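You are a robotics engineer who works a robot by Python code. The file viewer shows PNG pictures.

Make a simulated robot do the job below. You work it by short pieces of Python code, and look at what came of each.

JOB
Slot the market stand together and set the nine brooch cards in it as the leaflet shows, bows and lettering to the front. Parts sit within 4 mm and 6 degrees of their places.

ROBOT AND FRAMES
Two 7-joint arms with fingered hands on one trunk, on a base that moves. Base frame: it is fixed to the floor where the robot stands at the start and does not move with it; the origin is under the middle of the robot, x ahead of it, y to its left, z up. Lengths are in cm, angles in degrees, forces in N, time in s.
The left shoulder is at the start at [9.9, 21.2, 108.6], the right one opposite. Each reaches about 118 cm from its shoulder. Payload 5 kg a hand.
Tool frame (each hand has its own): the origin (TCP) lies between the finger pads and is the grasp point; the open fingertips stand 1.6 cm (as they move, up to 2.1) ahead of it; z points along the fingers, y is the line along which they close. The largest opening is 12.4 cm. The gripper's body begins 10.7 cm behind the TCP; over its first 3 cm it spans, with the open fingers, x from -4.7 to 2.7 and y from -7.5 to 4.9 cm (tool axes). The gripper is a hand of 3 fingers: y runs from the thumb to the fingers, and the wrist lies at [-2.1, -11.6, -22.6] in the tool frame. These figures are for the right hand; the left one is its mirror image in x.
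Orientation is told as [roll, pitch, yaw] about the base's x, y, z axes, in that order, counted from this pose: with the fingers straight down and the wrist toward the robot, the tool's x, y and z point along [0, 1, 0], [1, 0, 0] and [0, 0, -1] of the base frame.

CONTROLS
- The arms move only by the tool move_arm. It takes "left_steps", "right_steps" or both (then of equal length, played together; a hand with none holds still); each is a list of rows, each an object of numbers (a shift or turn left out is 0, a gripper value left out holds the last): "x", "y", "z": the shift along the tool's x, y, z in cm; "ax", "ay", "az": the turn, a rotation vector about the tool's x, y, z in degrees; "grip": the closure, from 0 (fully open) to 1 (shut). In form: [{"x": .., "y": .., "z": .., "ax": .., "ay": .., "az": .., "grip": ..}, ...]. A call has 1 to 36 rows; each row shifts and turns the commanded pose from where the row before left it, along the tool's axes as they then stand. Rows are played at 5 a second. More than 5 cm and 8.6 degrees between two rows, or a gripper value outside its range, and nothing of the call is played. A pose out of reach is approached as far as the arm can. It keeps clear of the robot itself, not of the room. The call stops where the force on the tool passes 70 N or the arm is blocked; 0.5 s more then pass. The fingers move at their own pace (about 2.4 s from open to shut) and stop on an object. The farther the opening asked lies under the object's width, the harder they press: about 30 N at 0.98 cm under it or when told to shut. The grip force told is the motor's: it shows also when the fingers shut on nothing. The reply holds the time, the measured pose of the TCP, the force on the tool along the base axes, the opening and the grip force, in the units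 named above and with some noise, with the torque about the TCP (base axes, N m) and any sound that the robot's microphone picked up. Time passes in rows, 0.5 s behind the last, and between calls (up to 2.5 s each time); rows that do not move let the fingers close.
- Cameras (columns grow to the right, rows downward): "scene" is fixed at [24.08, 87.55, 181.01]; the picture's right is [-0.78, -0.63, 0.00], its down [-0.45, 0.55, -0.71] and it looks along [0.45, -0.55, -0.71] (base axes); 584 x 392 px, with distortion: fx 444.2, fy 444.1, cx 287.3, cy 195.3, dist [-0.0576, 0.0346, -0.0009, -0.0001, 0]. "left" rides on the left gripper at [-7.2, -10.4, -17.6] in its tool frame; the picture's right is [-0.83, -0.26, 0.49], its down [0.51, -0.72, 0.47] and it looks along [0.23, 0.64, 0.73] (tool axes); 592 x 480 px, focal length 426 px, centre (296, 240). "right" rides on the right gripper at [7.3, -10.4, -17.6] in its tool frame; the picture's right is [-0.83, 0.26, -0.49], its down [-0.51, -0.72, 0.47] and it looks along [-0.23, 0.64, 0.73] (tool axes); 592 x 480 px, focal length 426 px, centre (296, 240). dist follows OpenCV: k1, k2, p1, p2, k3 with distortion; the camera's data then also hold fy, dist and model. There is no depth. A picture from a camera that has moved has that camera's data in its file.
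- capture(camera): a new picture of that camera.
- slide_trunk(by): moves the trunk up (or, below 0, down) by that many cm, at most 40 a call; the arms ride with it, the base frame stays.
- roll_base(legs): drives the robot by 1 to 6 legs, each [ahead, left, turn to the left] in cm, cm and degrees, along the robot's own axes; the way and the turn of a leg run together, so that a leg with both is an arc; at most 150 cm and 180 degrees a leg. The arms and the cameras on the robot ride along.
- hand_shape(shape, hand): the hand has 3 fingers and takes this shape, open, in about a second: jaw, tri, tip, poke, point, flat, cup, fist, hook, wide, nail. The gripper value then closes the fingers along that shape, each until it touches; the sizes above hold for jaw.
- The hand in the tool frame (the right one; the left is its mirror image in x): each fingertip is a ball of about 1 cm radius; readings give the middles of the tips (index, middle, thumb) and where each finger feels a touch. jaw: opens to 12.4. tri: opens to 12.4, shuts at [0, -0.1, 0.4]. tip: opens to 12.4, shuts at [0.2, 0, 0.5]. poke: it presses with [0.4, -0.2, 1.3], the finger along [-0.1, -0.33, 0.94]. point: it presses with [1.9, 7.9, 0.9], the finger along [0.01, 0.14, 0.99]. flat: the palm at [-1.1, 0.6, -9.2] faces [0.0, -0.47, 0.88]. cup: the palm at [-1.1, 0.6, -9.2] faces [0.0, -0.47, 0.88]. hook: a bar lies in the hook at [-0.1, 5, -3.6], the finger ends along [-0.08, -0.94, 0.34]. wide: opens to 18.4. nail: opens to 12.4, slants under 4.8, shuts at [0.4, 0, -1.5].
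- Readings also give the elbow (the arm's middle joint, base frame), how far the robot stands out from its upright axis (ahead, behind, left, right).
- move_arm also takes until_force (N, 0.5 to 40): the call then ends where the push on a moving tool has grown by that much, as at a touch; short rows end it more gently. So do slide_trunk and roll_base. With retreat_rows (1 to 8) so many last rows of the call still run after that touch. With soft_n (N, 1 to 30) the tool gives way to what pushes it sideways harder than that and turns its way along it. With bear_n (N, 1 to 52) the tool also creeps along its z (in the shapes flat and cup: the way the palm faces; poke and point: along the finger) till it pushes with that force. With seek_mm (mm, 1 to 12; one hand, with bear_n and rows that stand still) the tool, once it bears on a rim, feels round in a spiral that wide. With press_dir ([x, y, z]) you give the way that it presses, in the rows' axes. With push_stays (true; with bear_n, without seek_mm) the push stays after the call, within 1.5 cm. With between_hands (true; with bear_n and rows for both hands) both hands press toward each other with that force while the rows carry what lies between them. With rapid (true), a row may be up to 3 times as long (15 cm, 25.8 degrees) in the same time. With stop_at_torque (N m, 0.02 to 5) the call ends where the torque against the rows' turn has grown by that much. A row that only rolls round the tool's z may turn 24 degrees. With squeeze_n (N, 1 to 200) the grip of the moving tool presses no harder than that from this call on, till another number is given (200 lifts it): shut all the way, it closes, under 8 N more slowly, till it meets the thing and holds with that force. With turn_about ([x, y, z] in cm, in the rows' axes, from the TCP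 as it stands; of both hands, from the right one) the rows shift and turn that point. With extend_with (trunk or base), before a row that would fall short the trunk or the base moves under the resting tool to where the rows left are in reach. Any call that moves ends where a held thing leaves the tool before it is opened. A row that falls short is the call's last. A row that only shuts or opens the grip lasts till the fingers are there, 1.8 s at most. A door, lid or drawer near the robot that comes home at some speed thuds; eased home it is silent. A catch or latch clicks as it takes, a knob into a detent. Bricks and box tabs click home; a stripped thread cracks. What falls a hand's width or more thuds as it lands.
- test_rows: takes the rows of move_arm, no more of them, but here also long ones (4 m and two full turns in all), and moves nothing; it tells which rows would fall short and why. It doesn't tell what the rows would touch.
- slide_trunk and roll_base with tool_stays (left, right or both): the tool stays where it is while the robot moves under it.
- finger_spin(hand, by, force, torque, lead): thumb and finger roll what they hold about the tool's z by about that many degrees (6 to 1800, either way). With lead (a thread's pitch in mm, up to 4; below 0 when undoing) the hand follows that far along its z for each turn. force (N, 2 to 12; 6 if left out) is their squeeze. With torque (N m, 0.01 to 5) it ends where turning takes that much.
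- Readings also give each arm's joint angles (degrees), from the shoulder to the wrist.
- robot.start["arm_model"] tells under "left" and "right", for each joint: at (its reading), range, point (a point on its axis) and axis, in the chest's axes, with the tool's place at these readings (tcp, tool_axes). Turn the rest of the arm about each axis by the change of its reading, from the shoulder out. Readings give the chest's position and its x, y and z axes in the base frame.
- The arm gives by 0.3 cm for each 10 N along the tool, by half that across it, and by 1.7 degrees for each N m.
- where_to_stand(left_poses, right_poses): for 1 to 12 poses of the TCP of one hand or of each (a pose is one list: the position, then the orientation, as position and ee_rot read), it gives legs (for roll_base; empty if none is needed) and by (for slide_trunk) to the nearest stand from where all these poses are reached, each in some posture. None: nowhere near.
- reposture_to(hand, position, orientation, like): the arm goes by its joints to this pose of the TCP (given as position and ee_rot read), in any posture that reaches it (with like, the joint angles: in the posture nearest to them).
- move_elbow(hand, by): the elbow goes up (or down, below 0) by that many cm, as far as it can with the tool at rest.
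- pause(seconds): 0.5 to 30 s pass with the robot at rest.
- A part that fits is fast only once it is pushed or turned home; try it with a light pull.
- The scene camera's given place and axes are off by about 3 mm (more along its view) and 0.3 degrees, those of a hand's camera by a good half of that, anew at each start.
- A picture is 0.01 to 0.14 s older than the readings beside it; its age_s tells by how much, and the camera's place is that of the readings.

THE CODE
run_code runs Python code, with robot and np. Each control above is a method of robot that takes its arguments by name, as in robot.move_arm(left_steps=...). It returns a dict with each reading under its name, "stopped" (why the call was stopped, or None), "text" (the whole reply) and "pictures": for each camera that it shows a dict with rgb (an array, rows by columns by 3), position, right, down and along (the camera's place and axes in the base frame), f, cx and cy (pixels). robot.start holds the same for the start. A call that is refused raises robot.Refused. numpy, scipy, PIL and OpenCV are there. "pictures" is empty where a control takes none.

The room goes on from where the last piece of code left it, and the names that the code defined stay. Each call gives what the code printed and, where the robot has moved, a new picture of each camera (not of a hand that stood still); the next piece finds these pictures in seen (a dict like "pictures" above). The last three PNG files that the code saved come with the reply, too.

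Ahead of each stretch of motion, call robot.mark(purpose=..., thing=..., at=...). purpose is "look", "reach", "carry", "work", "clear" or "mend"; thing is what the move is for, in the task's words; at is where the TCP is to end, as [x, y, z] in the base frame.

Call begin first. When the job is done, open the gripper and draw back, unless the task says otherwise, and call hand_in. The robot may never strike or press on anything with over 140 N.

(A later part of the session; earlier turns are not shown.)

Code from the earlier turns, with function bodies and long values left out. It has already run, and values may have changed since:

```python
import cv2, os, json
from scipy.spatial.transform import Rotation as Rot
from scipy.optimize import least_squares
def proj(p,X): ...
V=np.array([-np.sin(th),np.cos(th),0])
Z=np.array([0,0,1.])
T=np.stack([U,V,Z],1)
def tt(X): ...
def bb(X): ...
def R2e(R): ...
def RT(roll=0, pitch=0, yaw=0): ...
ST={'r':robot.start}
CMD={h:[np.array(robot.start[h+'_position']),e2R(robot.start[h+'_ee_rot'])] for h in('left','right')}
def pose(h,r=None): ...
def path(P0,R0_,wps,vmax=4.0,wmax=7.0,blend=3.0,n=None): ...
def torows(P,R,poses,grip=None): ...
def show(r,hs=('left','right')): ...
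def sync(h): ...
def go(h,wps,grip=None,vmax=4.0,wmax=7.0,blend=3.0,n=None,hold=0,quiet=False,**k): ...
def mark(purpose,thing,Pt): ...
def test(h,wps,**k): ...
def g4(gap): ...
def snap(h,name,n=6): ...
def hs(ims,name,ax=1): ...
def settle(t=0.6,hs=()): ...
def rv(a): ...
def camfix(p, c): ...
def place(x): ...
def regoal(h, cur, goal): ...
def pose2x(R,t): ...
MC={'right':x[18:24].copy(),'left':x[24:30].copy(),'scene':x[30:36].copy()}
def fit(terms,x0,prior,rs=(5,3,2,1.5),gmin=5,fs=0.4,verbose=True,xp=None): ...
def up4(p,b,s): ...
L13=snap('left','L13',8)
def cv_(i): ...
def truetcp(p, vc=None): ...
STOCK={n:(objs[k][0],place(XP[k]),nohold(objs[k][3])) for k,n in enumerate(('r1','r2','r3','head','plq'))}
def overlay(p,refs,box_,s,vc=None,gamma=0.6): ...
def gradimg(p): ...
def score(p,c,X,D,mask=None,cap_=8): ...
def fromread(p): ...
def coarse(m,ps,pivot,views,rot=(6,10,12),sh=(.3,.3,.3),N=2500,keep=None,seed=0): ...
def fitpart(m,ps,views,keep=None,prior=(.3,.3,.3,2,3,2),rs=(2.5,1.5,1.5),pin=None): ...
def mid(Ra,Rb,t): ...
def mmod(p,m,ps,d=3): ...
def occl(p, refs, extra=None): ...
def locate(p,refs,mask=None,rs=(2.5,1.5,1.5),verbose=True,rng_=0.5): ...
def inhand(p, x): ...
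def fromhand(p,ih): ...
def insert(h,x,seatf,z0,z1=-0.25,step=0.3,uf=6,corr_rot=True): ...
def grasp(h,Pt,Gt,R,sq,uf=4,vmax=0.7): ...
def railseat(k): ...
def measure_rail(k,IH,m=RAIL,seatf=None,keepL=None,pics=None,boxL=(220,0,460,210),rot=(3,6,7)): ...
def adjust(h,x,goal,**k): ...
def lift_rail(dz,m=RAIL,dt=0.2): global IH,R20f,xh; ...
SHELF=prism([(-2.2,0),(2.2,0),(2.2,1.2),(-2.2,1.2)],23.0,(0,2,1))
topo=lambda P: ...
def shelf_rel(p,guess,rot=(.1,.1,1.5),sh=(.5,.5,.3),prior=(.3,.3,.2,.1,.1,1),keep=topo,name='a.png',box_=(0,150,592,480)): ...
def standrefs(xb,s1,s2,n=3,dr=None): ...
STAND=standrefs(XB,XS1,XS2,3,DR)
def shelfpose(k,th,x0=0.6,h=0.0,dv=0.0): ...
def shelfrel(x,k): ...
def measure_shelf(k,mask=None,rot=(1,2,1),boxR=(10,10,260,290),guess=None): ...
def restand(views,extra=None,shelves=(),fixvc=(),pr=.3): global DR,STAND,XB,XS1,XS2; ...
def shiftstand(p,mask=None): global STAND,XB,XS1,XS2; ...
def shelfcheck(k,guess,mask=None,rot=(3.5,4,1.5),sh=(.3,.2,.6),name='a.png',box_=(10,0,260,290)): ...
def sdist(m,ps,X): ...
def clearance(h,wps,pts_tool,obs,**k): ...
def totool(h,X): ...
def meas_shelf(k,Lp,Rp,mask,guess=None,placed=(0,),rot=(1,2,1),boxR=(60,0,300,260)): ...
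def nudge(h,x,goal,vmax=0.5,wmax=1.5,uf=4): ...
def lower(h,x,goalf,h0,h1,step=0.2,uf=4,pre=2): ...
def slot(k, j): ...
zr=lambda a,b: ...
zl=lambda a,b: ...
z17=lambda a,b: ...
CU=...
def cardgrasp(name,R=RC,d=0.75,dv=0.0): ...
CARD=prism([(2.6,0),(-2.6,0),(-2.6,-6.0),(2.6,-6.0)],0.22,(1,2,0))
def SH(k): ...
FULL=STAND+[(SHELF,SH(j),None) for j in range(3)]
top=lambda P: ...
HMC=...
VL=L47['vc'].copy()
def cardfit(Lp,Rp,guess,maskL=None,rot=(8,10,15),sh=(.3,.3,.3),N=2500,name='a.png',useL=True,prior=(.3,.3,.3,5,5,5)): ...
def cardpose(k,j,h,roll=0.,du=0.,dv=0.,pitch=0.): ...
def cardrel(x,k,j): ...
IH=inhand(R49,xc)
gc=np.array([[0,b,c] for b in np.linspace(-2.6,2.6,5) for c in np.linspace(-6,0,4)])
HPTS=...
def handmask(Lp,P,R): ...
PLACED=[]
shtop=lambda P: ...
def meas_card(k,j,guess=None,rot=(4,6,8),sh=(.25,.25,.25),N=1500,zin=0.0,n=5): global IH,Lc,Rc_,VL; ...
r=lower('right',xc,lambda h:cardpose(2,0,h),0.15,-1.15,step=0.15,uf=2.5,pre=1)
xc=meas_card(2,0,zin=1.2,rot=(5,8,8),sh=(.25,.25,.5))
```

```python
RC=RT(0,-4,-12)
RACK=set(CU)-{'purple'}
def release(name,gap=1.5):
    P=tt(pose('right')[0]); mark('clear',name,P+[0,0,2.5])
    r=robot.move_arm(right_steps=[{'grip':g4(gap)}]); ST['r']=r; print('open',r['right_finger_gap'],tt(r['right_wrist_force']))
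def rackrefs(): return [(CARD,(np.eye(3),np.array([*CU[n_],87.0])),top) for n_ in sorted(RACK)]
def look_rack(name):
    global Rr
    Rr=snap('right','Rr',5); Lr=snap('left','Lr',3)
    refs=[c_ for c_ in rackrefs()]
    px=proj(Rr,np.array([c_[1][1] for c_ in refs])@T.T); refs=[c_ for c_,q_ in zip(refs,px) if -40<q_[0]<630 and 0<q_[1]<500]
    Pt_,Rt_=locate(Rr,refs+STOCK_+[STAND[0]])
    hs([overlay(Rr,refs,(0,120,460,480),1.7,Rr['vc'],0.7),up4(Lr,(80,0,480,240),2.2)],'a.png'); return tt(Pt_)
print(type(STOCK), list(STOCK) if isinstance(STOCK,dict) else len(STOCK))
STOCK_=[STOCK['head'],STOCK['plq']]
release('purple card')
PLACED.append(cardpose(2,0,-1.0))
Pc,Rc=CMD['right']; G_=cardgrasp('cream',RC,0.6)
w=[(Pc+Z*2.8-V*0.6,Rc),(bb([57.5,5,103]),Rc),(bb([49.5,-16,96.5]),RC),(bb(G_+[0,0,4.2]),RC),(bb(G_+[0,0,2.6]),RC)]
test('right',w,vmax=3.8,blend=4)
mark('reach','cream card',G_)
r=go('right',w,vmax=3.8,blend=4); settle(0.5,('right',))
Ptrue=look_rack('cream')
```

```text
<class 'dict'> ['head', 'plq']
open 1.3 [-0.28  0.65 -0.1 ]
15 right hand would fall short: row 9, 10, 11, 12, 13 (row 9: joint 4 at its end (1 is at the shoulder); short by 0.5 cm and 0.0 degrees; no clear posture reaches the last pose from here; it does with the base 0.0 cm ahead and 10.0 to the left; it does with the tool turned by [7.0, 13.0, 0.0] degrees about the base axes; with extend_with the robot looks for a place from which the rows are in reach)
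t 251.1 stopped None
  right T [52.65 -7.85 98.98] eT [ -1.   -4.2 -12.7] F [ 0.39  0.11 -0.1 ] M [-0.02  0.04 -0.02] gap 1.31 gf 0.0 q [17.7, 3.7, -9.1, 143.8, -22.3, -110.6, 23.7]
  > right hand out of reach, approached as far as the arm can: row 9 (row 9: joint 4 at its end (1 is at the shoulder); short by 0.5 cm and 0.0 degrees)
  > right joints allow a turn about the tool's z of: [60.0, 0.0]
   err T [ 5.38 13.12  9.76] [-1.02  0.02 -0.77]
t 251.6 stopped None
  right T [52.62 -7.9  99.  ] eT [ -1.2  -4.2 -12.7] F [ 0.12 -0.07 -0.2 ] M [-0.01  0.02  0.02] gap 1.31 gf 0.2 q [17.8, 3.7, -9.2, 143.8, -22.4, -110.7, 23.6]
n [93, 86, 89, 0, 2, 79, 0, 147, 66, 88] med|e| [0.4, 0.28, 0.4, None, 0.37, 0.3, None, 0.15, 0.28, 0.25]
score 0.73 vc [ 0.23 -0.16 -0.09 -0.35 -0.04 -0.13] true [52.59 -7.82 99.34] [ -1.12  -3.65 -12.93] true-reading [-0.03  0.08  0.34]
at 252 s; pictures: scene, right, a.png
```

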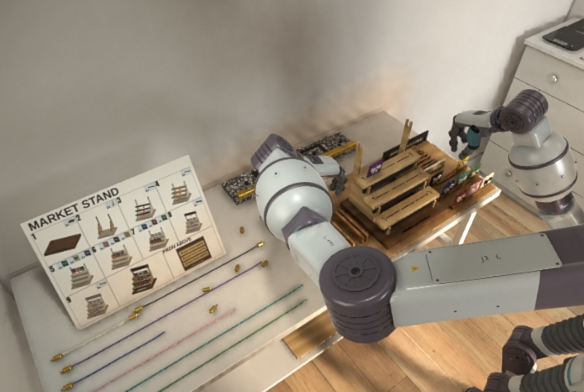

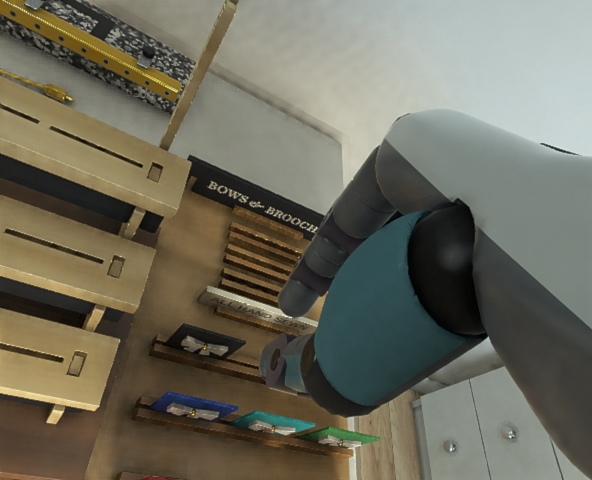

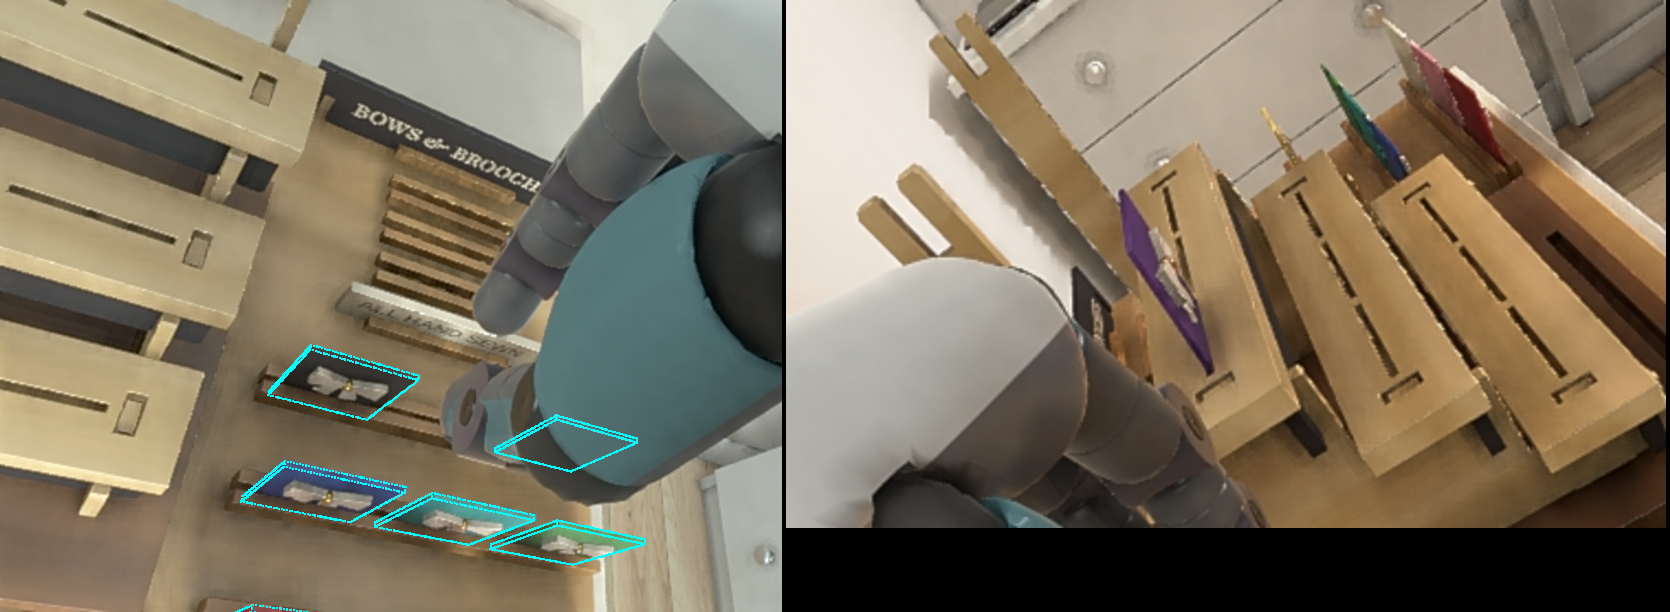

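```python
sync('right'); r=ST['r']
am=robot.start['arm_model']['right']; print({k_:(v_ if k_!='joints' else '') for k_,v_ in am.items()} if isinstance(am,dict) else am)
for j_ in (am['joints'] if isinstance(am,dict) and 'joints' in am else []): print(j_)
print([k_ for k_ in r if 'chest' in k_ or 'trunk' in k_ or 'robot' in k_ or 'elbow' in k_]); print(r['text'][-420:])
def P6_(Pt,R): return [float(x) for x in (*bb(Pt),*R2e(R))]
ps=[P6_([47.2,-21,86.5],RC),P6_([47.2,-21,95],RC),P6_([47.2,-8,86.5],RC),P6_([47.2,-14,97],RC),P6_([52,-8,101],RC),P6_([62.6,10,100],RC),P6_([52.6,16,92],RC),P6_([48.3,10,85],RC),P6_([75.4,-13.6,85.3],RC),P6_([66,10,109],RC)]
print(robot.where_to_stand(right_poses=ps)['text'][:400])
```

```text
{'at': [59.92, 115.13, -10.51, 123.24, 99.22, -56.69, 31.14], 'range': [[-66.0, 170.0], [-23.0, 147.0], [-147.0, 147.0], [2.0, 144.0], [-164.0, 164.0], [-115.0, 115.0], [-172.0, 172.0]], 'point': [[2.0, -12.8, 0.0], [2.0, -21.17, 0.0], [-3.27, -34.17, 3.05], [-13.3, -64.76, 12.94], [-2.79, -61.54, 22.52], [19.22, -48.58, 38.31], [24.49, -48.58, 36.71]], 'axis': [[0.0, -1.0, 0.0], [-0.5012, 0.0, -0.8653], [-0.3675, -0.9054, 0.2128], [-0.6789, 0.4175, 0.604], [0.7331, 0.4315, 0.5257], [0.1494, -0.8562, 0.4945], [0.9571, -0.0004, -0.2897]], 'slides': [False, False, False, False, False, False, False], 'tcp': [41.88, -46.45, 26.93], 'tool_axes': [[0.0005, 1.0, 0.0005], [0.8074, -0.0007, 0.59], [0.59, 0.0001, -0.8074]]}
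['left_elbow', 'right_elbow', 'trunk travel left (down, up)', 'robot x, y, heading', 'chest position', 'chest axes']
t_fingertips: [[0.19, 1.63, 0.52], [-1.23, -0.42, -5.66], [-0.03, -1.81, 0.41]]
right_joint angles: [17.8, 3.7, -9.2, 143.8, -22.4, -110.7, 23.6]
right_elbow: [8.97, -23.59, 86.36]
trunk travel left (down, up): [-52.4, 3.9]
robot x, y, heading: [-0.1, 0.03, 0.1]
stands out: [82.5, 26.0, 59.6, 30.3]
chest position: [1.49, -0.03, 134.5]
chest axes: [[0.9639, 0.0, -0.2661], [0.0, 1.0, -0.0001], [0.2661, 0.0001, 0.9639]]
legs: [[-7.5, 0.0, 0.0]]
by: 0.0
at 252 s; pictures: scene
```

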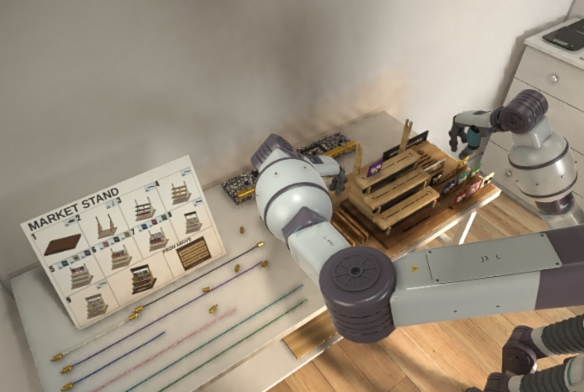

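```python
def fk(h,q,ch):
    a=robot.start['arm_model'][h]; P=np.array(a['tcp'],float); R=np.array(a['tool_axes'],float).T; E=np.array(a['point'][3],float)
    for i in range(6,-1,-1):
        Rr_=Rot.from_rotvec(np.array(a['axis'][i])*np.radians(q[i]-a['at'][i])).as_matrix(); c=np.array(a['point'][i])
        P=Rr_@(P-c)+c; R=Rr_@R
        if i<3: E=Rr_@(E-c)+c
    return ch[0]+ch[1]@P, ch[1]@R, ch[0]+ch[1]@E
ch=(np.array(r['chest position']),np.array(r['chest axes']).T)
q0=np.array(r['right_joint angles']); P_,R_,E_=fk('right',q0,ch); print(P_-pose('right')[0],E_)
def ik(h,P,R,ch,q0):
    rg=np.array(robot.start['arm_model'][h]['range'])
    def f(q):
        p,r_,e=fk(h,q,ch); return np.r_[p-P,np.degrees(Rot.from_matrix(r_@R.T).as_rotvec())*0.3,(q-q0)*0.002]
    s=least_squares(f,np.clip(q0,rg[:,0]+2.01,rg[:,1]-2.01),bounds=(rg[:,0]+2,rg[:,1]-2)); return s.x,np.linalg.norm(s.fun[:6]),fk(h,s.x,ch)[2]
tests=[[47.2,-21,86.5],[47.2,-21,95],[47.2,-8,86.5],[47.2,-8,95],[50,-8,99],[57,4,103],[62.6,10,100],[52.6,16,92],[48.3,10,85],[75.4,-13.6,85.3],[66,10,109]]
for back in (7.5,10,13):
    c2=(ch[0]-[back,0,0],ch[1]); print(back)
    for t_ in tests:
        q,e_,E_=ik('right',bb(t_),RC,c2,q0); print('  ',t_,q.round(0),round(e_,1),tt(E_).round(0))
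    q,e_,E_=ik('left',*pose('left'),c2,np.array([85.6,42.9,-82,78.9,123.9,-69.2,-82.1])); print('  left',q.round(0),round(e_,2))
```

```text
[-0.02  0.11 -0.03] [  8.93 -23.72  86.38]
7.5
   [47.2, -21, 86.5] [  2.   8.   8. 136.  -7. -86.  24.] 0.0 [ -4. -31.  87.]
   [47.2, -21, 95] [  10.    8.    9.  142.   -5. -100.   19.] 0.3 [  3. -29.  87.]
   [47.2, -8, 86.5] [  8.   4. -10. 133. -21. -91.  32.] 0.0 [ -0. -25.  86.]
   [47.2, -8, 95] [  15.    3.  -10.  139.  -21. -103.   27.] 0.0 [  6. -23.  86.]
   [50, -8, 99] [  22.    3.   -8.  138.  -20. -109.   24.] 0.0 [ 11. -21.  87.]
   [57, 4, 103] [  37.   -5.  -16.  123.  -28. -111.   27.] 0.0 [ 20. -11.  91.]
   [62.6, 10, 100] [  40.   -7.  -17.  110.  -29. -103.   31.] 0.0 [22. -8. 92.]
   [52.6, 16, 92] [ 28. -10. -27. 112. -37. -99.  40.] 0.0 [12. -8. 89.]
   [48.3, 10, 85] [ 17.  -5. -26. 118. -35. -93.  42.] 0.0 [  5. -15.  87.]
   [75.4, -13.6, 85.3] [ 35.   9.   1.  97.  -9. -79.  25.] 0.0 [ 22. -23.  91.]
   [66, 10, 109] [  51.   -8.  -15.  107.  -27. -110.   28.] 0.0 [29. -6. 97.]
  left [ 88.  34. -81.  61. 125. -76. -89.] 0.0
10
   [47.2, -21, 86.5] [  5.   9.   7. 133.  -7. -86.  24.] 0.0 [ -3. -31.  87.]
   [47.2, -21, 95] [  13.    9.    8.  140.   -6. -100.   20.] 0.0 [  3. -29.  87.]
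   [47.2, -8, 86.5] [ 11.   4.  -9. 130. -21. -91.  32.] 0.0 [ -0. -25.  86.]
   [47.2, -8, 95] [  18.    3.   -9.  136.  -21. -103.   26.] 0.0 [  5. -22.  86.]
   [50, -8, 99] [  25.    3.   -8.  135.  -20. -108.   24.] 0.0 [ 11. -21.  87.]
   [57, 4, 103] [  39.   -5.  -15.  119.  -27. -109.   27.] 0.0 [ 19. -12.  92.]
   [62.6, 10, 100] [  43.   -8.  -16.  106.  -28. -102.   32.] 0.0 [21. -8. 93.]
   [52.6, 16, 92] [ 31. -11. -26. 109. -36. -98.  40.] 0.0 [11. -8. 90.]
   [48.3, 10, 85] [ 20.  -6. -25. 115. -34. -92.  42.] 0.0 [  4. -14.  87.]
   [75.4, -13.6, 85.3] [ 38.   9.   1.  92.  -9. -78.  25.] 0.0 [ 22. -23.  92.]
   [66, 10, 109] [  53.   -8.  -14.  103.  -27. -108.   28.] 0.0 [27. -6. 98.]
  left [ 88.  30. -81.  53. 126. -79. -91.] 0.0
13
   [47.2, -21, 86.5] [  9.   9.   6. 130.  -7. -87.  24.] 0.0 [ -3. -31.  87.]
   [47.2, -21, 95] [ 16.   9.   7. 136.  -6. -99.  20.] 0.0 [  2. -29.  87.]
   [47.2, -8, 86.5] [ 14.   3.  -9. 126. -20. -90.  31.] 0.0 [ -0. -25.  86.]
   [47.2, -8, 95] [  21.    3.   -9.  132.  -20. -102.   26.] 0.0 [  5. -22.  87.]
   [50, -8, 99] [  28.    2.   -7.  130.  -19. -107.   24.] 0.0 [ 10. -21.  88.]
   [57, 4, 103] [  41.   -5.  -14.  115.  -26. -107.   28.] 0.0 [ 18. -12.  93.]
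   [62.6, 10, 100] [  45.   -8.  -15.  101.  -27. -100.   32.] 0.0 [20. -9. 95.]
   [52.6, 16, 92] [ 33. -11. -24. 105. -34. -97.  40.] 0.0 [10. -8. 91.]
   [48.3, 10, 85] [ 23.  -6. -23. 111. -33. -91.  41.] 0.0 [  4. -14.  87.]
   [75.4, -13.6, 85.3] [ 41.   8.   0.  87. -10. -76.  26.] 0.0 [ 21. -23.  93.]
   [66, 10, 109] [  55.   -8.  -13.   98.  -26. -105.   29.] 0.0 [ 26.  -7. 100.]
  left [ 89.  25. -81.  43. 126. -82. -95.] 0.0
at 252 s; pictures: none, as the robot has not moved
```

```python
mark('reach','cream card',G_)
r=robot.roll_base(legs=[[-10.5,0,0]],tool_stays='both'); show(r)
r=settle(0.5,('left','right')); print(r['robot x, y, heading'])
sync('right'); sync('left')
w=[(bb([48.5,-18.5,94.5]),RC),(bb(G_+[0,0,4.2]),RC),(bb(G_+[0,0,2.6]),RC)]
test('right',w,vmax=3.5,blend=4)
```

```text
t 254.8 stopped None
  left T [63.75 32.52 94.28] eT [  0.2 -10.2 -89.7] F [ 0.48  0.13 -0.2 ] M [-0.02  0.02 -0.02] gap 5.21 gf 0.0 q [88.5, 29.5, -81.2, 52.0, 125.9, -78.9, -91.9]
  right T [52.63 -7.67 99.02] eT [ -1.2  -4.2 -12.6] F [0.68 0.92 0.  ] M [-0.02  0.02 -0.03] gap 1.31 gf 0.0 q [27.9, 2.8, -7.7, 130.1, -20.4, -107.1, 24.1]
t 255.3 stopped None
  left T [63.76 32.53 94.23] eT [  0.2 -10.2 -89.7] F [ 0.08 -0.29  0.5 ] M [ 0.01  0.02 -0.01] gap 5.21 gf 0.1 q [88.5, 29.5, -81.2, 52.0, 125.9, -78.9, -91.9]
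  right T [52.64 -7.67 99.  ] eT [ -1.2  -4.2 -12.6] F [0.19 0.05 0.2 ] M [ 0.01  0.02 -0.01] gap 1.31 gf 0.0 q [27.9, 2.8, -7.7, 130.2, -20.4, -107.1, 24.1]
[-10.53, -0.39, 0.3]
8 every row is in reach
at 255 s; pictures: scene
```

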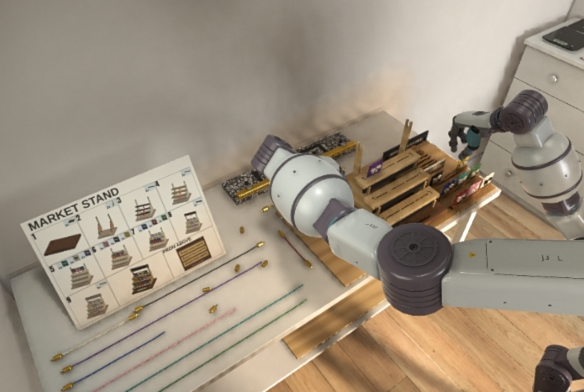

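```python
Ptrue=look_rack('cream')
Lp=snap('left','L51',6); Lp['hm']=L13['hm']
locate(Lp,FULL,mask=mmod(Lp,CARD,PLACED[0],6)); VL=Lp['vc'].copy()
def gosafe(h,w,**k):
    kk={a:k[a] for a in('vmax','wmax','blend') if a in k}
    rows=torows(*CMD[h],path(*CMD[h],w,**kk)); t_=robot.test_rows(**{h+'_steps':rows[:36]})['text']
    if 'every row is in reach' not in t_: print('NOT MOVED',t_[:500]); raise RuntimeError('reach')
    return go(h,w,**k)
r=gosafe('right',w,grip=g4(1.55),vmax=3.5,blend=4); settle(0.5,('right',))
Ptrue=look_rack('cream')
```

```text
n [94, 85, 86, 0, 6, 77, 0, 147, 60, 72] med|e| [0.34, 0.24, 0.36, None, 0.58, 0.35, None, 0.15, 0.32, 0.22]
score 0.7 vc [ 0.04 -0.23 -0.09 -0.38 -0.06 -0.05] true [52.54 -7.73 99.24] [ -1.13  -3.67 -12.84] true-reading [-0.1  -0.07  0.24]
n [278, 169, 155, 3, 9, 135, 326, 325, 118] med|e| [0.37, 0.53, 0.7, 1.07, 1.59, 0.46, 0.33, 0.2, 0.16]
score 0.68 vc [ 0.15  0.16 -0.09  0.08 -0.06 -0.03] true [63.72 32.75 94.24] [  0.13 -10.03 -89.66] true-reading [-0.04  0.22  0.01]
t 257.2 stopped None
  right T [ 47.21 -20.95  89.19] eT [  0.   -3.7 -12.2] F [ 0.32 -0.02 -0.2 ] M [0.02 0.04 0.01] gap 1.31 gf 0.0 q [7.1, 13.4, 4.9, 134.9, -4.8, -91.2, 27.8]
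  > right joints allow a turn about the tool's z of: [100.0, -270.0]
   err T [-0.06  0.03 -0.03] [ 0.06  0.29 -0.2 ]
t 257.7 stopped None
  right T [ 47.18 -20.93  89.2 ] eT [ -0.   -3.8 -12.2] F [ 0.64 -0.44  0.5 ] M [-0.02 -0.01  0.02] gap 1.31 gf 0.0 q [7.1, 13.4, 4.9, 134.9, -4.8, -91.2, 27.9]
n [89, 65, 38, 44, 76, 55, 76, 61, 221, 112, 42] med|e| [0.47, 0.35, 0.58, 0.52, 0.34, 0.3, 0.48, 0.3, 0.24, 0.55, 0.29]
score 0.86 vc [ 0.05 -0.08 -0.15 -0.17  0.04 -0.15] true [ 47.06 -20.91  89.53] [ -0.02  -3.54 -12.32] true-reading [-0.12  0.02  0.33]
at 258 s; pictures: scene, right, a.png
```

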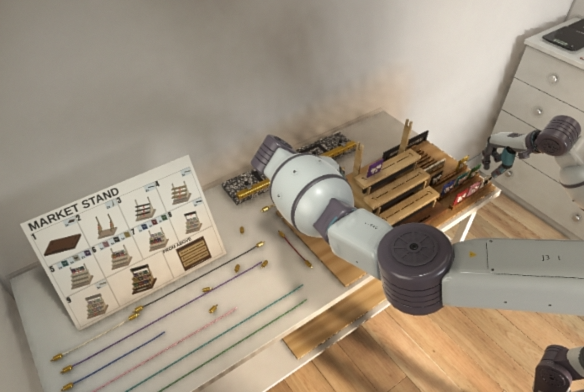

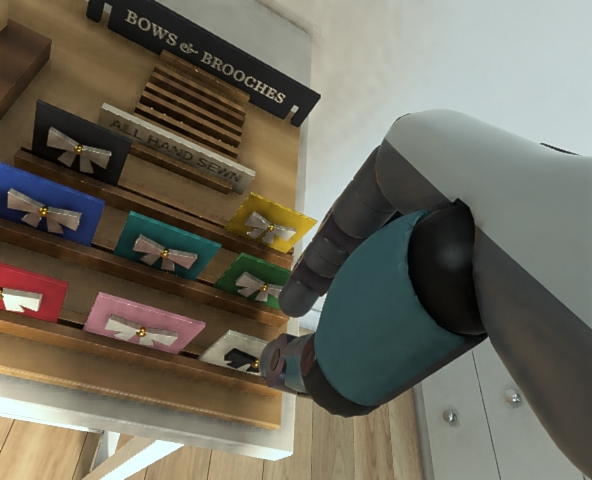

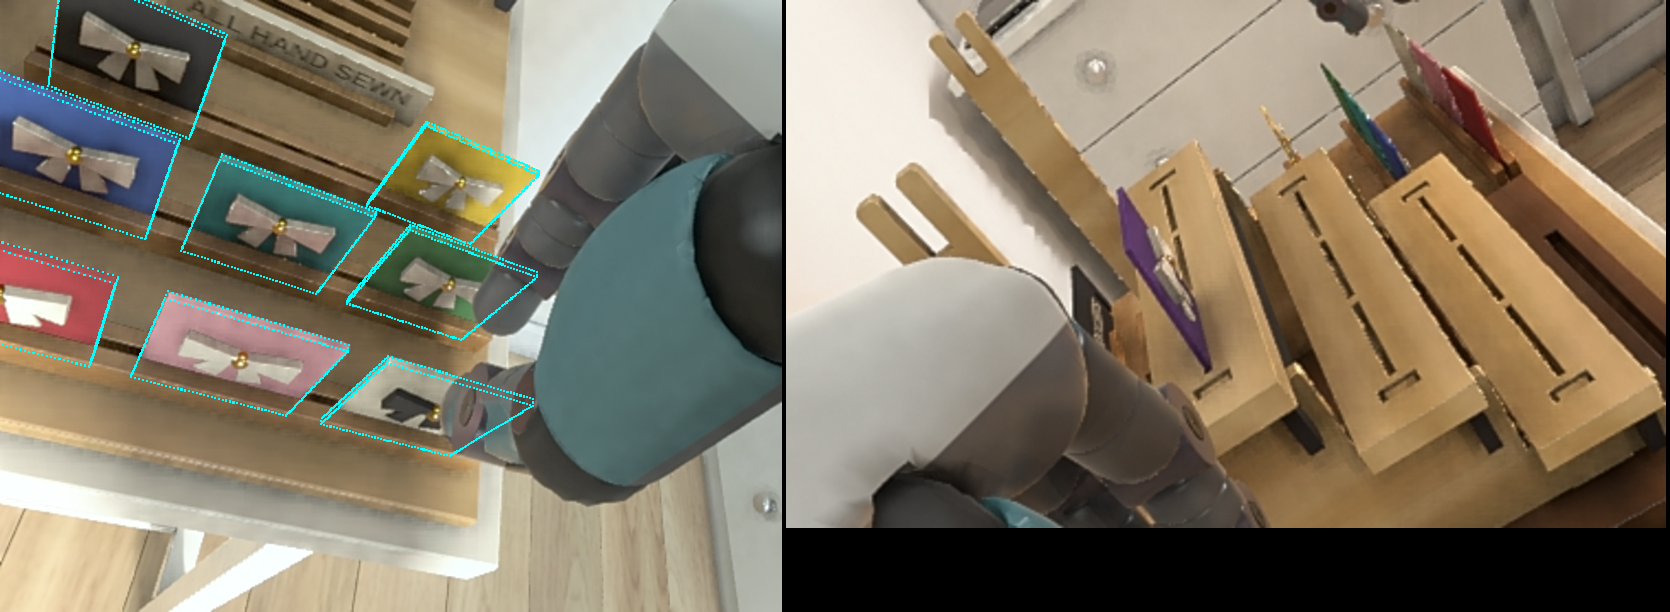

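```python
def pick(name,Ptrue,R=None,d=0.62,dv=0.0,sq=6):
    R=RC if R is None else R
    u,v=CU[name]; Gt=np.array([u,v+dv,87.0-d])-tt(R@np.array([0.12,0,0.47])); Pc,Rc=CMD['right']
    mark('reach',name+' card',Gt)
    r=go('right',[(Pc+bb(Gt-Ptrue),R)],vmax=1.0,until_force=4,quiet=True)
    if r['stopped']: show(r,('right',)); raise RuntimeError('touch')
    r=robot.move_arm(right_steps=[{'grip':1.0}],squeeze_n=sq); r=settle(0.5,('right',)); print(r['right_fingertips'])
    assert r['right_touch'] is not None
    RACK.discard(name); return Gt
def carry(name,k,j,Gt,via,h=1.0):
    # the card stood square in the rack; TCP (true) was at Gt
    global IH
    Pc,Rc=CMD['right']; P,R=pose('right'); u,v=CU[name]
    cur=(np.eye(3),np.array([u,v,87.0])+tt(P)-Gt); Ph,Rh=regoal('right',cur,cardpose(k,j,h)); Rh=Rh@R.T@Rc
    Rp=snap('right','tmpR',1); Rp=fromread(Rp); Rp['vc']=np.zeros(6); IH=inhand(Rp,pose2x(*cur))
    w=[(Pc+Z*7.6,Rc)]+[(bb(x),Rh) for x in via]+[(Ph+Z*1.3,Rh),(Ph,Rh)]
    pt=np.vstack([totool('right',gc@cur[0].T+cur[1]),HP2])
    obs=[(m,ps) for m,ps,kp in FULL[1:]]+[(CARD,ps) for ps in PLACED]+[(m,ps) for m,ps,kp in rackrefs()]
    cl=clearance('right',w,pt,obs,vmax=3.2,blend=3); print(cl)
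    assert cl.min()>0.45
    mark('carry',name+' card',tt(Ph)-[0,0,h+1.0])
    r=gosafe('right',w,vmax=3.2,blend=3); r=settle(0.6,('right',)); print(r['right_fingertips'])
HP2=np.array([[x_,y_,z_] for x_ in(-1.0,1.5) for y_,z_ in((1.9,1.2),(3,-1),(-2.1,1.2),(-3.3,-1.5))]+[[x_,y_,z_] for x_ in(-2.6,1.6) for y_,z_ in((5.3,-4),(5.8,-8),(-4.5,-5))])
Gt=pick('cream',Ptrue)
carry('cream',2,1,Gt,[[52,-10,99],[57.8,3,103.2]])
xc=meas_card(2,1,rot=(5,8,12),sh=(.3,.3,.3),N=2500)
```

```text
err T [-0.09  0.09 -0.06] [ 0.06  0.29 -0.2 ]
t 261.1 stopped None
  right T [ 47.2  -20.99  86.49] eT [  0.   -3.7 -12.2] F [-1.85  1.04  2.2 ] M [-0.01  0.07  0.  ] gap 0.0 gf 4.5 q [5.2, 12.9, 4.7, 132.6, -5.5, -87.1, 28.4]
  > right_touch: [[0.19, 0.1, 0.47], -, [0.07, -0.39, 0.97]]
[[0.39, 0.89, 0.55], [-1.25, -0.54, -6.72], [0.03, -0.99, 0.28]]
[1.3 1.3 1.2 1.8 3.4 4.5 5.3 6.2 4.6 4.1 4.4 3.4 3.  2.4 1.9 0.8 0.8]
t 264.9 stopped None
  right T [ 62.73   9.99 101.85] eT [  0.   -3.7 -12.3] F [-0.08  0.29  0.1 ] M [-0.02  0.    0.  ] gap 0.04 gf 6.3 q [47.8, 1.5, -23.9, 106.0, -17.8, -107.6, 41.5]
  > right_touch: [[0.34, 0.17, 0.46], -, [0.17, -0.09, 0.31]]
  > right joints allow a turn about the tool's z of: [50.0, -250.0]
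   err T [0.2  0.06 0.03] [ 0.17  0.37 -0.18]
t 265.5 stopped None
  right T [ 62.73  10.01 101.86] eT [  0.   -3.8 -12.3] F [-0.98 -0.58  0.2 ] M [-0.01 -0.05  0.04] gap 0.04 gf 6.3 q [47.7, 1.5, -23.9, 106.0, -17.7, -107.5, 41.5]
  > right_touch: [[0.25, 0.22, 0.43], -, [0.24, -0.05, 0.27]]
[[0.36, 0.55, 0.39], [-1.25, -0.31, -7.16], [0.08, -0.57, 0.25]]
n [50, 34] med|e| [0.16, 0.21]
part [ 62.67  10.03 102.29  -0.43   0.12   1.57] sd [0.03 0.03 0.05 0.44 0.27 0.4 ]
true-reading [-0.37 -0.09  0.22] dVL [ 0.16 -0.17 -0.03 -0.14 -0.25  0.2 ]
corner L [-0.   -0.05  1.31] corner R [ 0.15 -0.04  1.34] rot [-0.3  0.2  1.7]
at 265 s; pictures: scene, right, a.png
```

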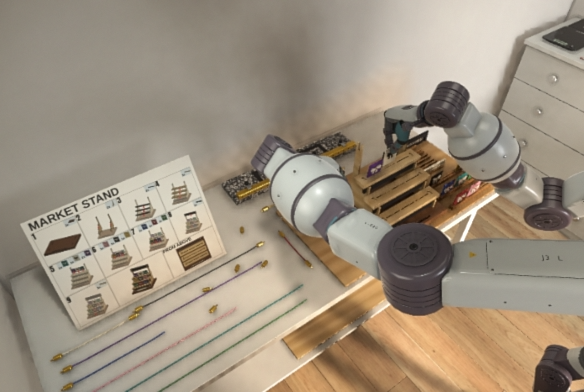

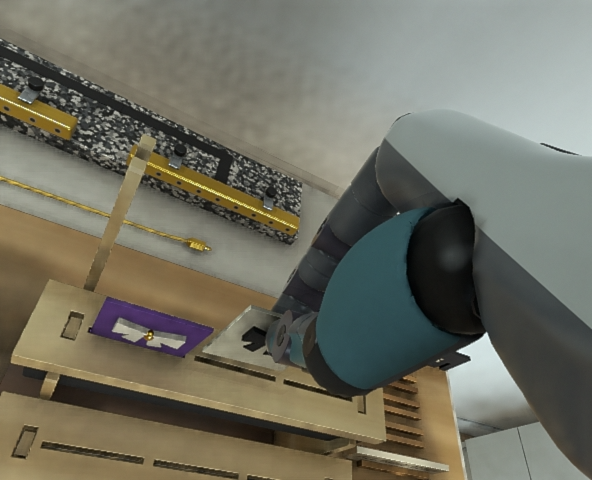

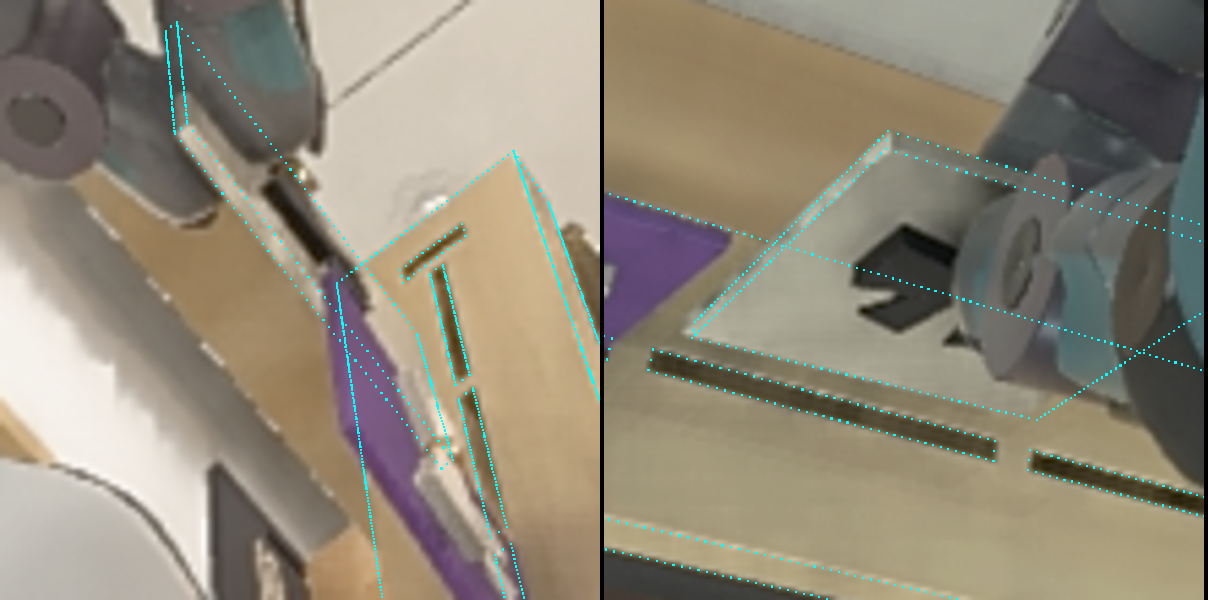

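```python
r=nudge('right',xc,cardpose(2,1,0.3),vmax=0.45,wmax=1.5,uf=3)
xc=meas_card(2,1)
```

```text
t 266.8 stopped None
  right T [ 62.6    9.85 100.77] eT [  0.4  -3.9 -13.8] F [ 0.44 -0.09 -0.4 ] M [ 0.01 -0.03 -0.05] gap 0.04 gf 6.2 q [46.7, 1.4, -24.0, 105.9, -18.8, -106.9, 43.0]
  > right_touch: [[0.33, 0.07, 0.36], -, [0.18, -0.14, 0.33]]
  > right joints allow a turn about the tool's z of: [50.0, -260.0]
   err T [ 0.17 -0.09 -0.02] [0.21 0.28 0.04]
n [51, 35] med|e| [0.11, 0.29]
part [ 62.58   9.84 101.11   1.89   0.12   0.86] sd [0.03 0.03 0.06 0.44 0.24 0.4 ]
true-reading [-0.35 -0.06  0.25] dVL [ 0.15 -0.16 -0.02 -0.13 -0.23  0.2 ]
corner L [-0.06  0.01  0.24] corner R [0.03 0.01 0.06] rot [2.  0.2 1. ]
at 267 s; pictures: scene, right, a.png
```

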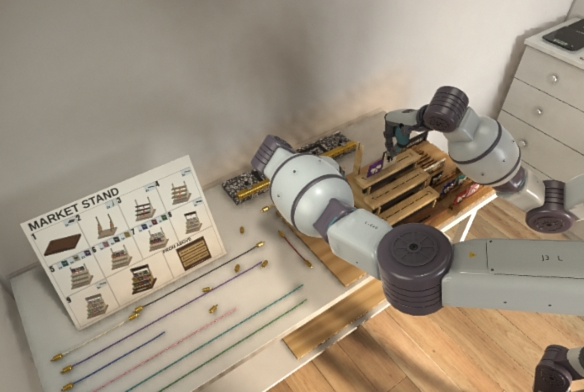

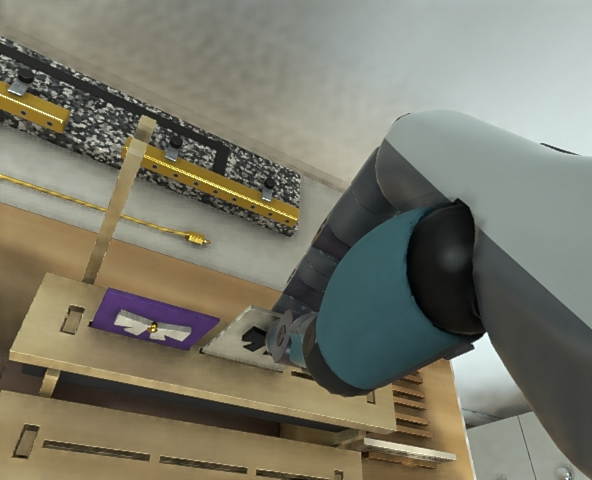

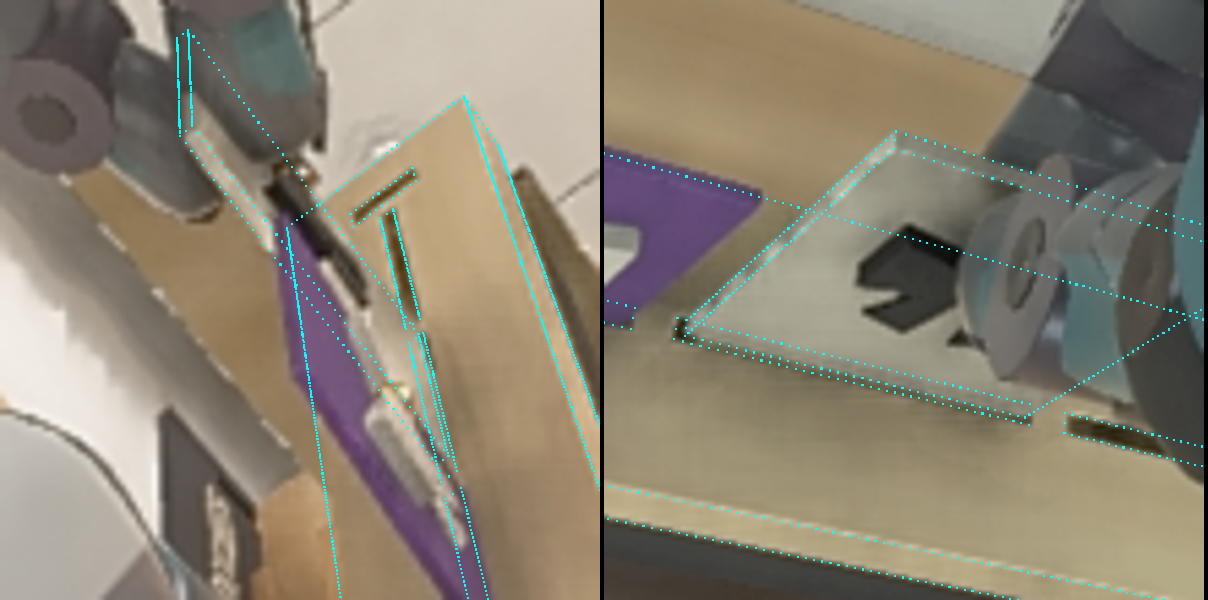

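```python
r=lower('right',xc,lambda h:cardpose(2,1,h,roll=1.0),0.1,-1.1,step=0.15,uf=2.5,pre=1)
print(r['right_fingertips'])
xc=meas_card(2,1,zin=1.2,rot=(5,8,8),sh=(.25,.25,.5))
```

```text
t 269.7 stopped None
  right T [62.49  9.96 99.62] eT [ -0.5  -4.4 -15. ] F [-0.5  -0.45 -0.3 ] M [-0.    0.04  0.01] gap 0.04 gf 5.8 q [46.3, 1.7, -25.3, 104.8, -20.1, -106.4, 44.7]
  > right_touch: [[0.35, 0.25, 0.36], -, [0.19, -0.11, 0.41]]
  > right joints allow a turn about the tool's z of: [50.0, -260.0]
t 270.2 stopped None
  right T [62.49  9.96 99.64] eT [ -0.5  -4.5 -15. ] F [-0.92 -0.05  0.  ] M [ 0.03 -0.02 -0.02] gap 0.04 gf 5.5 q [46.3, 1.8, -25.3, 104.9, -20.1, -106.4, 44.7]
  > right_touch: [[0.32, 0.22, 0.35], -, [0.27, -0.1, 0.42]]
TCP - seated [-0.08  0.04 -0.95]
[[0.36, 0.55, 0.39], [-1.25, -0.31, -7.16], [0.08, -0.57, 0.25]]
n [25, 9] med|e| [0.19, 0.23]
part [62.64  9.87 99.52 -2.58 -2.15  0.44] sd [0.11 0.12 0.22 1.85 2.43 2.32]
true-reading [-0.26 -0.07  0.15] dVL [ 0.14 -0.17 -0.03 -0.14 -0.22  0.21]
corner L [ 0.26 -0.43 -1.55] corner R [ 0.3  -0.42 -1.32] rot [-2.5 -2.1  0.6]
at 270 s; pictures: scene, right, a.png
```

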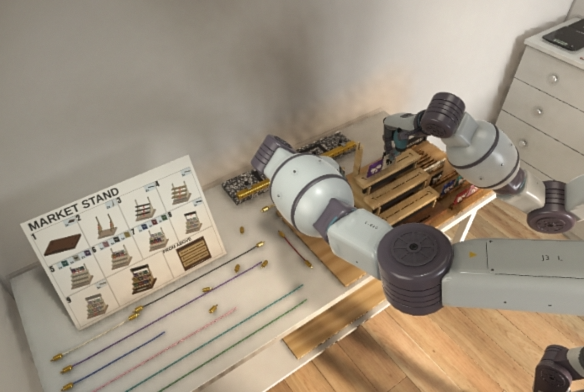

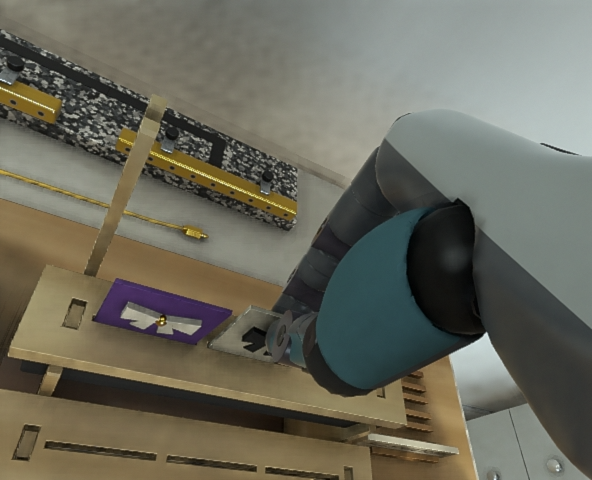

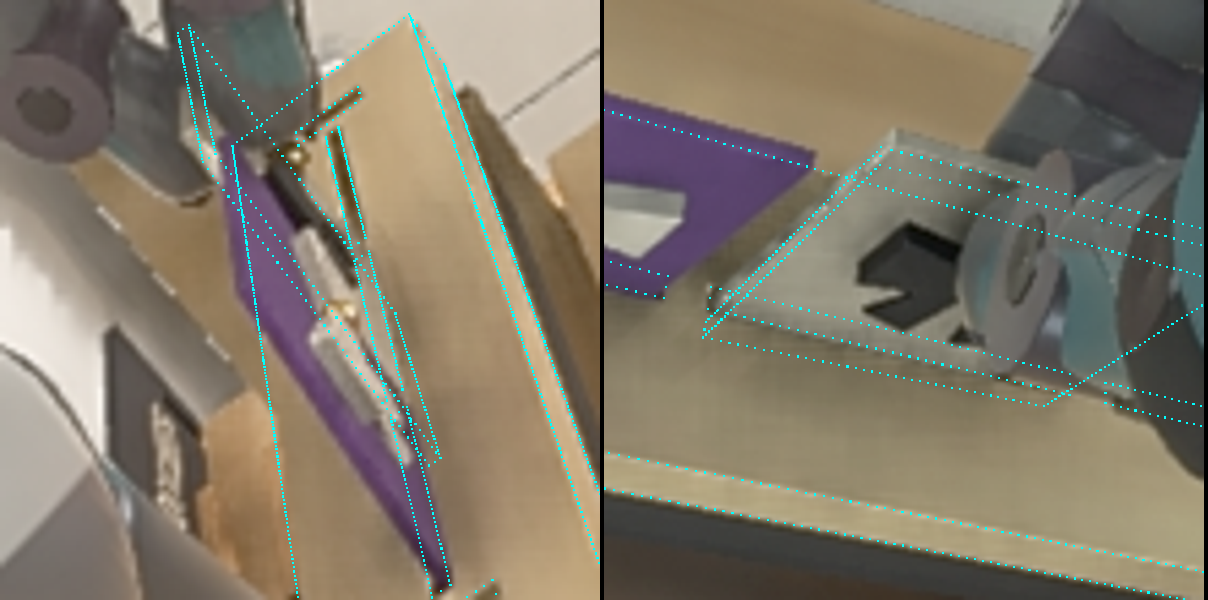

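```python
RC=RT(0,-4,-14)
def rolled(a): return T@rv([a,0,0])@T.T@RC
def nextcard(done,k,j,name,via,R=None,dv=0.0):
    global Ptrue,G_
    R=RC if R is None else R
    Pc,Rc=CMD['right']; G_=cardgrasp(name,R,0.62,dv); nv=len(via)
    w=[(Pc+Z*2.8-V*0.3,Rc)]+[(bb(x),mid(Rc,R,(i+1)/nv)) for i,x in enumerate(via)]+[(bb(G_+[0,0,4.2]),R),(bb(G_+[0,0,2.6]),R)]
    obs=[(m,ps) for m,ps,kp in FULL[1:]]+[(CARD,ps) for ps in PLACED]+[(m,ps) for m,ps,kp in rackrefs()]
    cl=clearance('right',w,HP3,obs,vmax=3.8,blend=3); print(cl); assert cl.min()>0.25
    rows=torows(*CMD['right'],path(*CMD['right'],w,vmax=3.8,blend=3)); t_=robot.test_rows(right_steps=rows[:36])['text']; assert 'every row is in reach' in t_,t_[:400]
    release(done+' card',1.6); PLACED.append(cardpose(k,j,-1.0))
    mark('reach',name+' card',G_)
    r=go('right',w,vmax=3.8,blend=3); settle(0.5,('right',))
    Ptrue=look_rack(name)
HP3=np.array([[x_,y_,z_] for x_ in(-1.0,1.5) for y_,z_ in((2.3,1.5),(3.6,-1),(-2.5,1.5),(-3.8,-1.5))]+[[x_,y_,z_] for x_ in(-2.7,-0.5,1.6) for y_,z_ in((4,-3),(5.5,-3),(5.6,-5),(6,-8),(-4.8,-5))])
RCt=rolled(-20)
nextcard('cream',2,1,'teal',[[57,3.5,102.5],[53,-10,96]],R=RCt)
```

```text
[2.4 3.2 2.5 3.2 3.5 4.1 4.9 7.1 5.7 3.1 1.9 1.7]
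open 1.53 [0.43 0.33 0.  ]
t 274.8 stopped None
  right T [ 52.26 -14.26  89.33] eT [-19.3  -8.4 -12. ] F [-0.22  0.77  0.8 ] M [ 0.   -0.01 -0.03] gap 1.53 gf 0.1 q [20.1, 12.9, -15.1, 123.8, -30.1, -100.1, 27.6]
  > right joints allow a turn about the tool's z of: [100.0, -270.0]
   err T [0.01 0.08 0.13] [ 0.32  0.05 -0.11]
t 275.3 stopped None
  right T [ 52.22 -14.27  89.31] eT [-19.3  -8.4 -12. ] F [-0.2   1.09  0.4 ] M [-0.01 -0.01 -0.01] gap 1.53 gf 0.1 q [20.0, 12.9, -15.1, 123.8, -30.1, -100.1, 27.6]
n [91, 72, 6, 93, 91, 53, 2, 259, 103, 41] med|e| [0.45, 0.61, 1.2, 0.37, 0.33, 0.54, 0.35, 0.13, 0.34, 0.22]
score 0.79 vc [ 0.11 -0.09 -0.17 -0.36  0.   -0.25] true [ 52.01 -14.26  89.61] [-19.46  -7.92 -12.05] true-reading [-0.21  0.02  0.3 ]
at 275 s; pictures: scene, right, a.png
```

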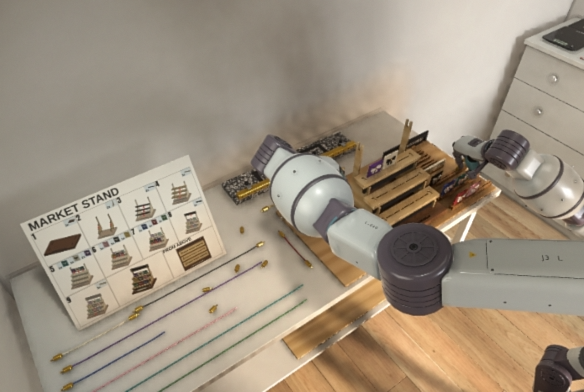

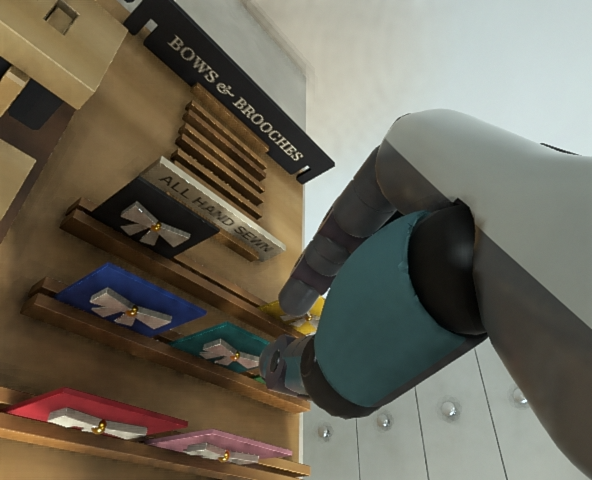

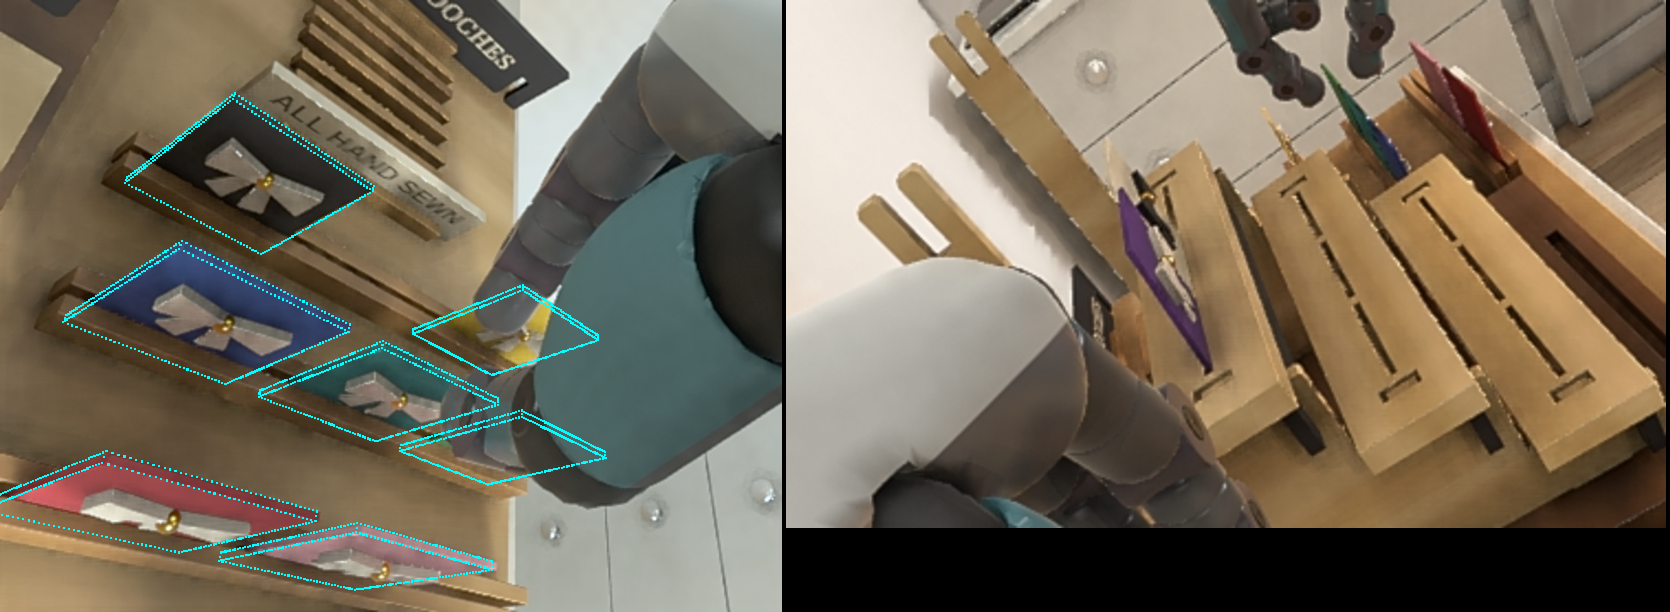

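```python
HP2=np.vstack([HP2,[[-2.7,y_,z_] for y_ in(2,3,4,5) for z_ in(-3,-4,-5)]])
Gt=pick('teal',Ptrue,R=RCt)
carry('teal',2,2,Gt,[[54.5,-7,99.5],[57.6,3.2,102.8]])
xc=meas_card(2,2,rot=(5,8,12),sh=(.3,.3,.3),N=2500)
```

```text
err T [-0.04 -0.04  0.07] [ 0.32  0.05 -0.11]
t 278.6 stopped None
  right T [ 52.22 -14.47  86.54] eT [-19.2  -8.2 -11.9] F [-1.8  -0.61  0.5 ] M [0.02 0.05 0.02] gap 0.04 gf 2.8 q [18.2, 12.9, -15.0, 121.7, -30.3, -96.8, 29.5]
  > right_touch: [[0.15, 0.24, 0.51], -, [0.3, -0.6, 0.91]]
[[0.22, 1.02, 0.58], [-1.29, -0.37, -6.37], [-0.05, -1.04, 0.33]]
[1.2 1.2 1.2 2.3 4.2 4.6 3.4 4.1 3.4 2.8 1.8 0.8 0.8]
t 281.9 stopped None
  right T [ 62.51   4.03 101.69] eT [-19.5  -8.5 -12. ] F [-0.37  0.21  0.  ] M [-0.02 -0.02  0.01] gap 0.05 gf 2.9 q [46.3, -1.0, -24.0, 104.2, -37.3, -110.0, 25.2]
  > right_touch: [[0.18, 0.11, 0.59], -, [0.25, -0.23, 0.58]]
  > right joints allow a turn about the tool's z of: [60.0, -250.0]
   err T [ 0.   -0.12 -0.15] [ 0.22  0.07 -0.03]
t 282.5 stopped None
  right T [ 62.51   4.01 101.67] eT [-19.5  -8.5 -12. ] F [-0.35  0.52 -0.6 ] M [ 0.01  0.   -0.01] gap 0.0 gf 3.2 q [46.3, -1.0, -24.0, 104.2, -37.3, -109.9, 25.2]
  > right_touch: [[0.14, 0.1, 0.6], -, [0.2, -0.16, 0.5]]
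[[0.35, 0.85, 0.49], [-1.29, -0.4, -6.53], [0.04, -1.03, 0.38]]
n [44, 21] med|e| [0.15, 0.25]
part [ 62.27   4.05 101.98  -2.96  -9.64  -4.24] sd [0.04 0.06 0.06 0.79 0.26 0.43]
true-reading [-0.36  0.03  0.17] dVL [ 0.15 -0.17 -0.04 -0.14 -0.24  0.2 ]
corner L [ 0.89 -0.38  0.98] corner R [ 0.5  -0.36  1.2 ] rot [-2.8 -9.6 -4.1]
at 282 s; pictures: scene, right, a.png
```

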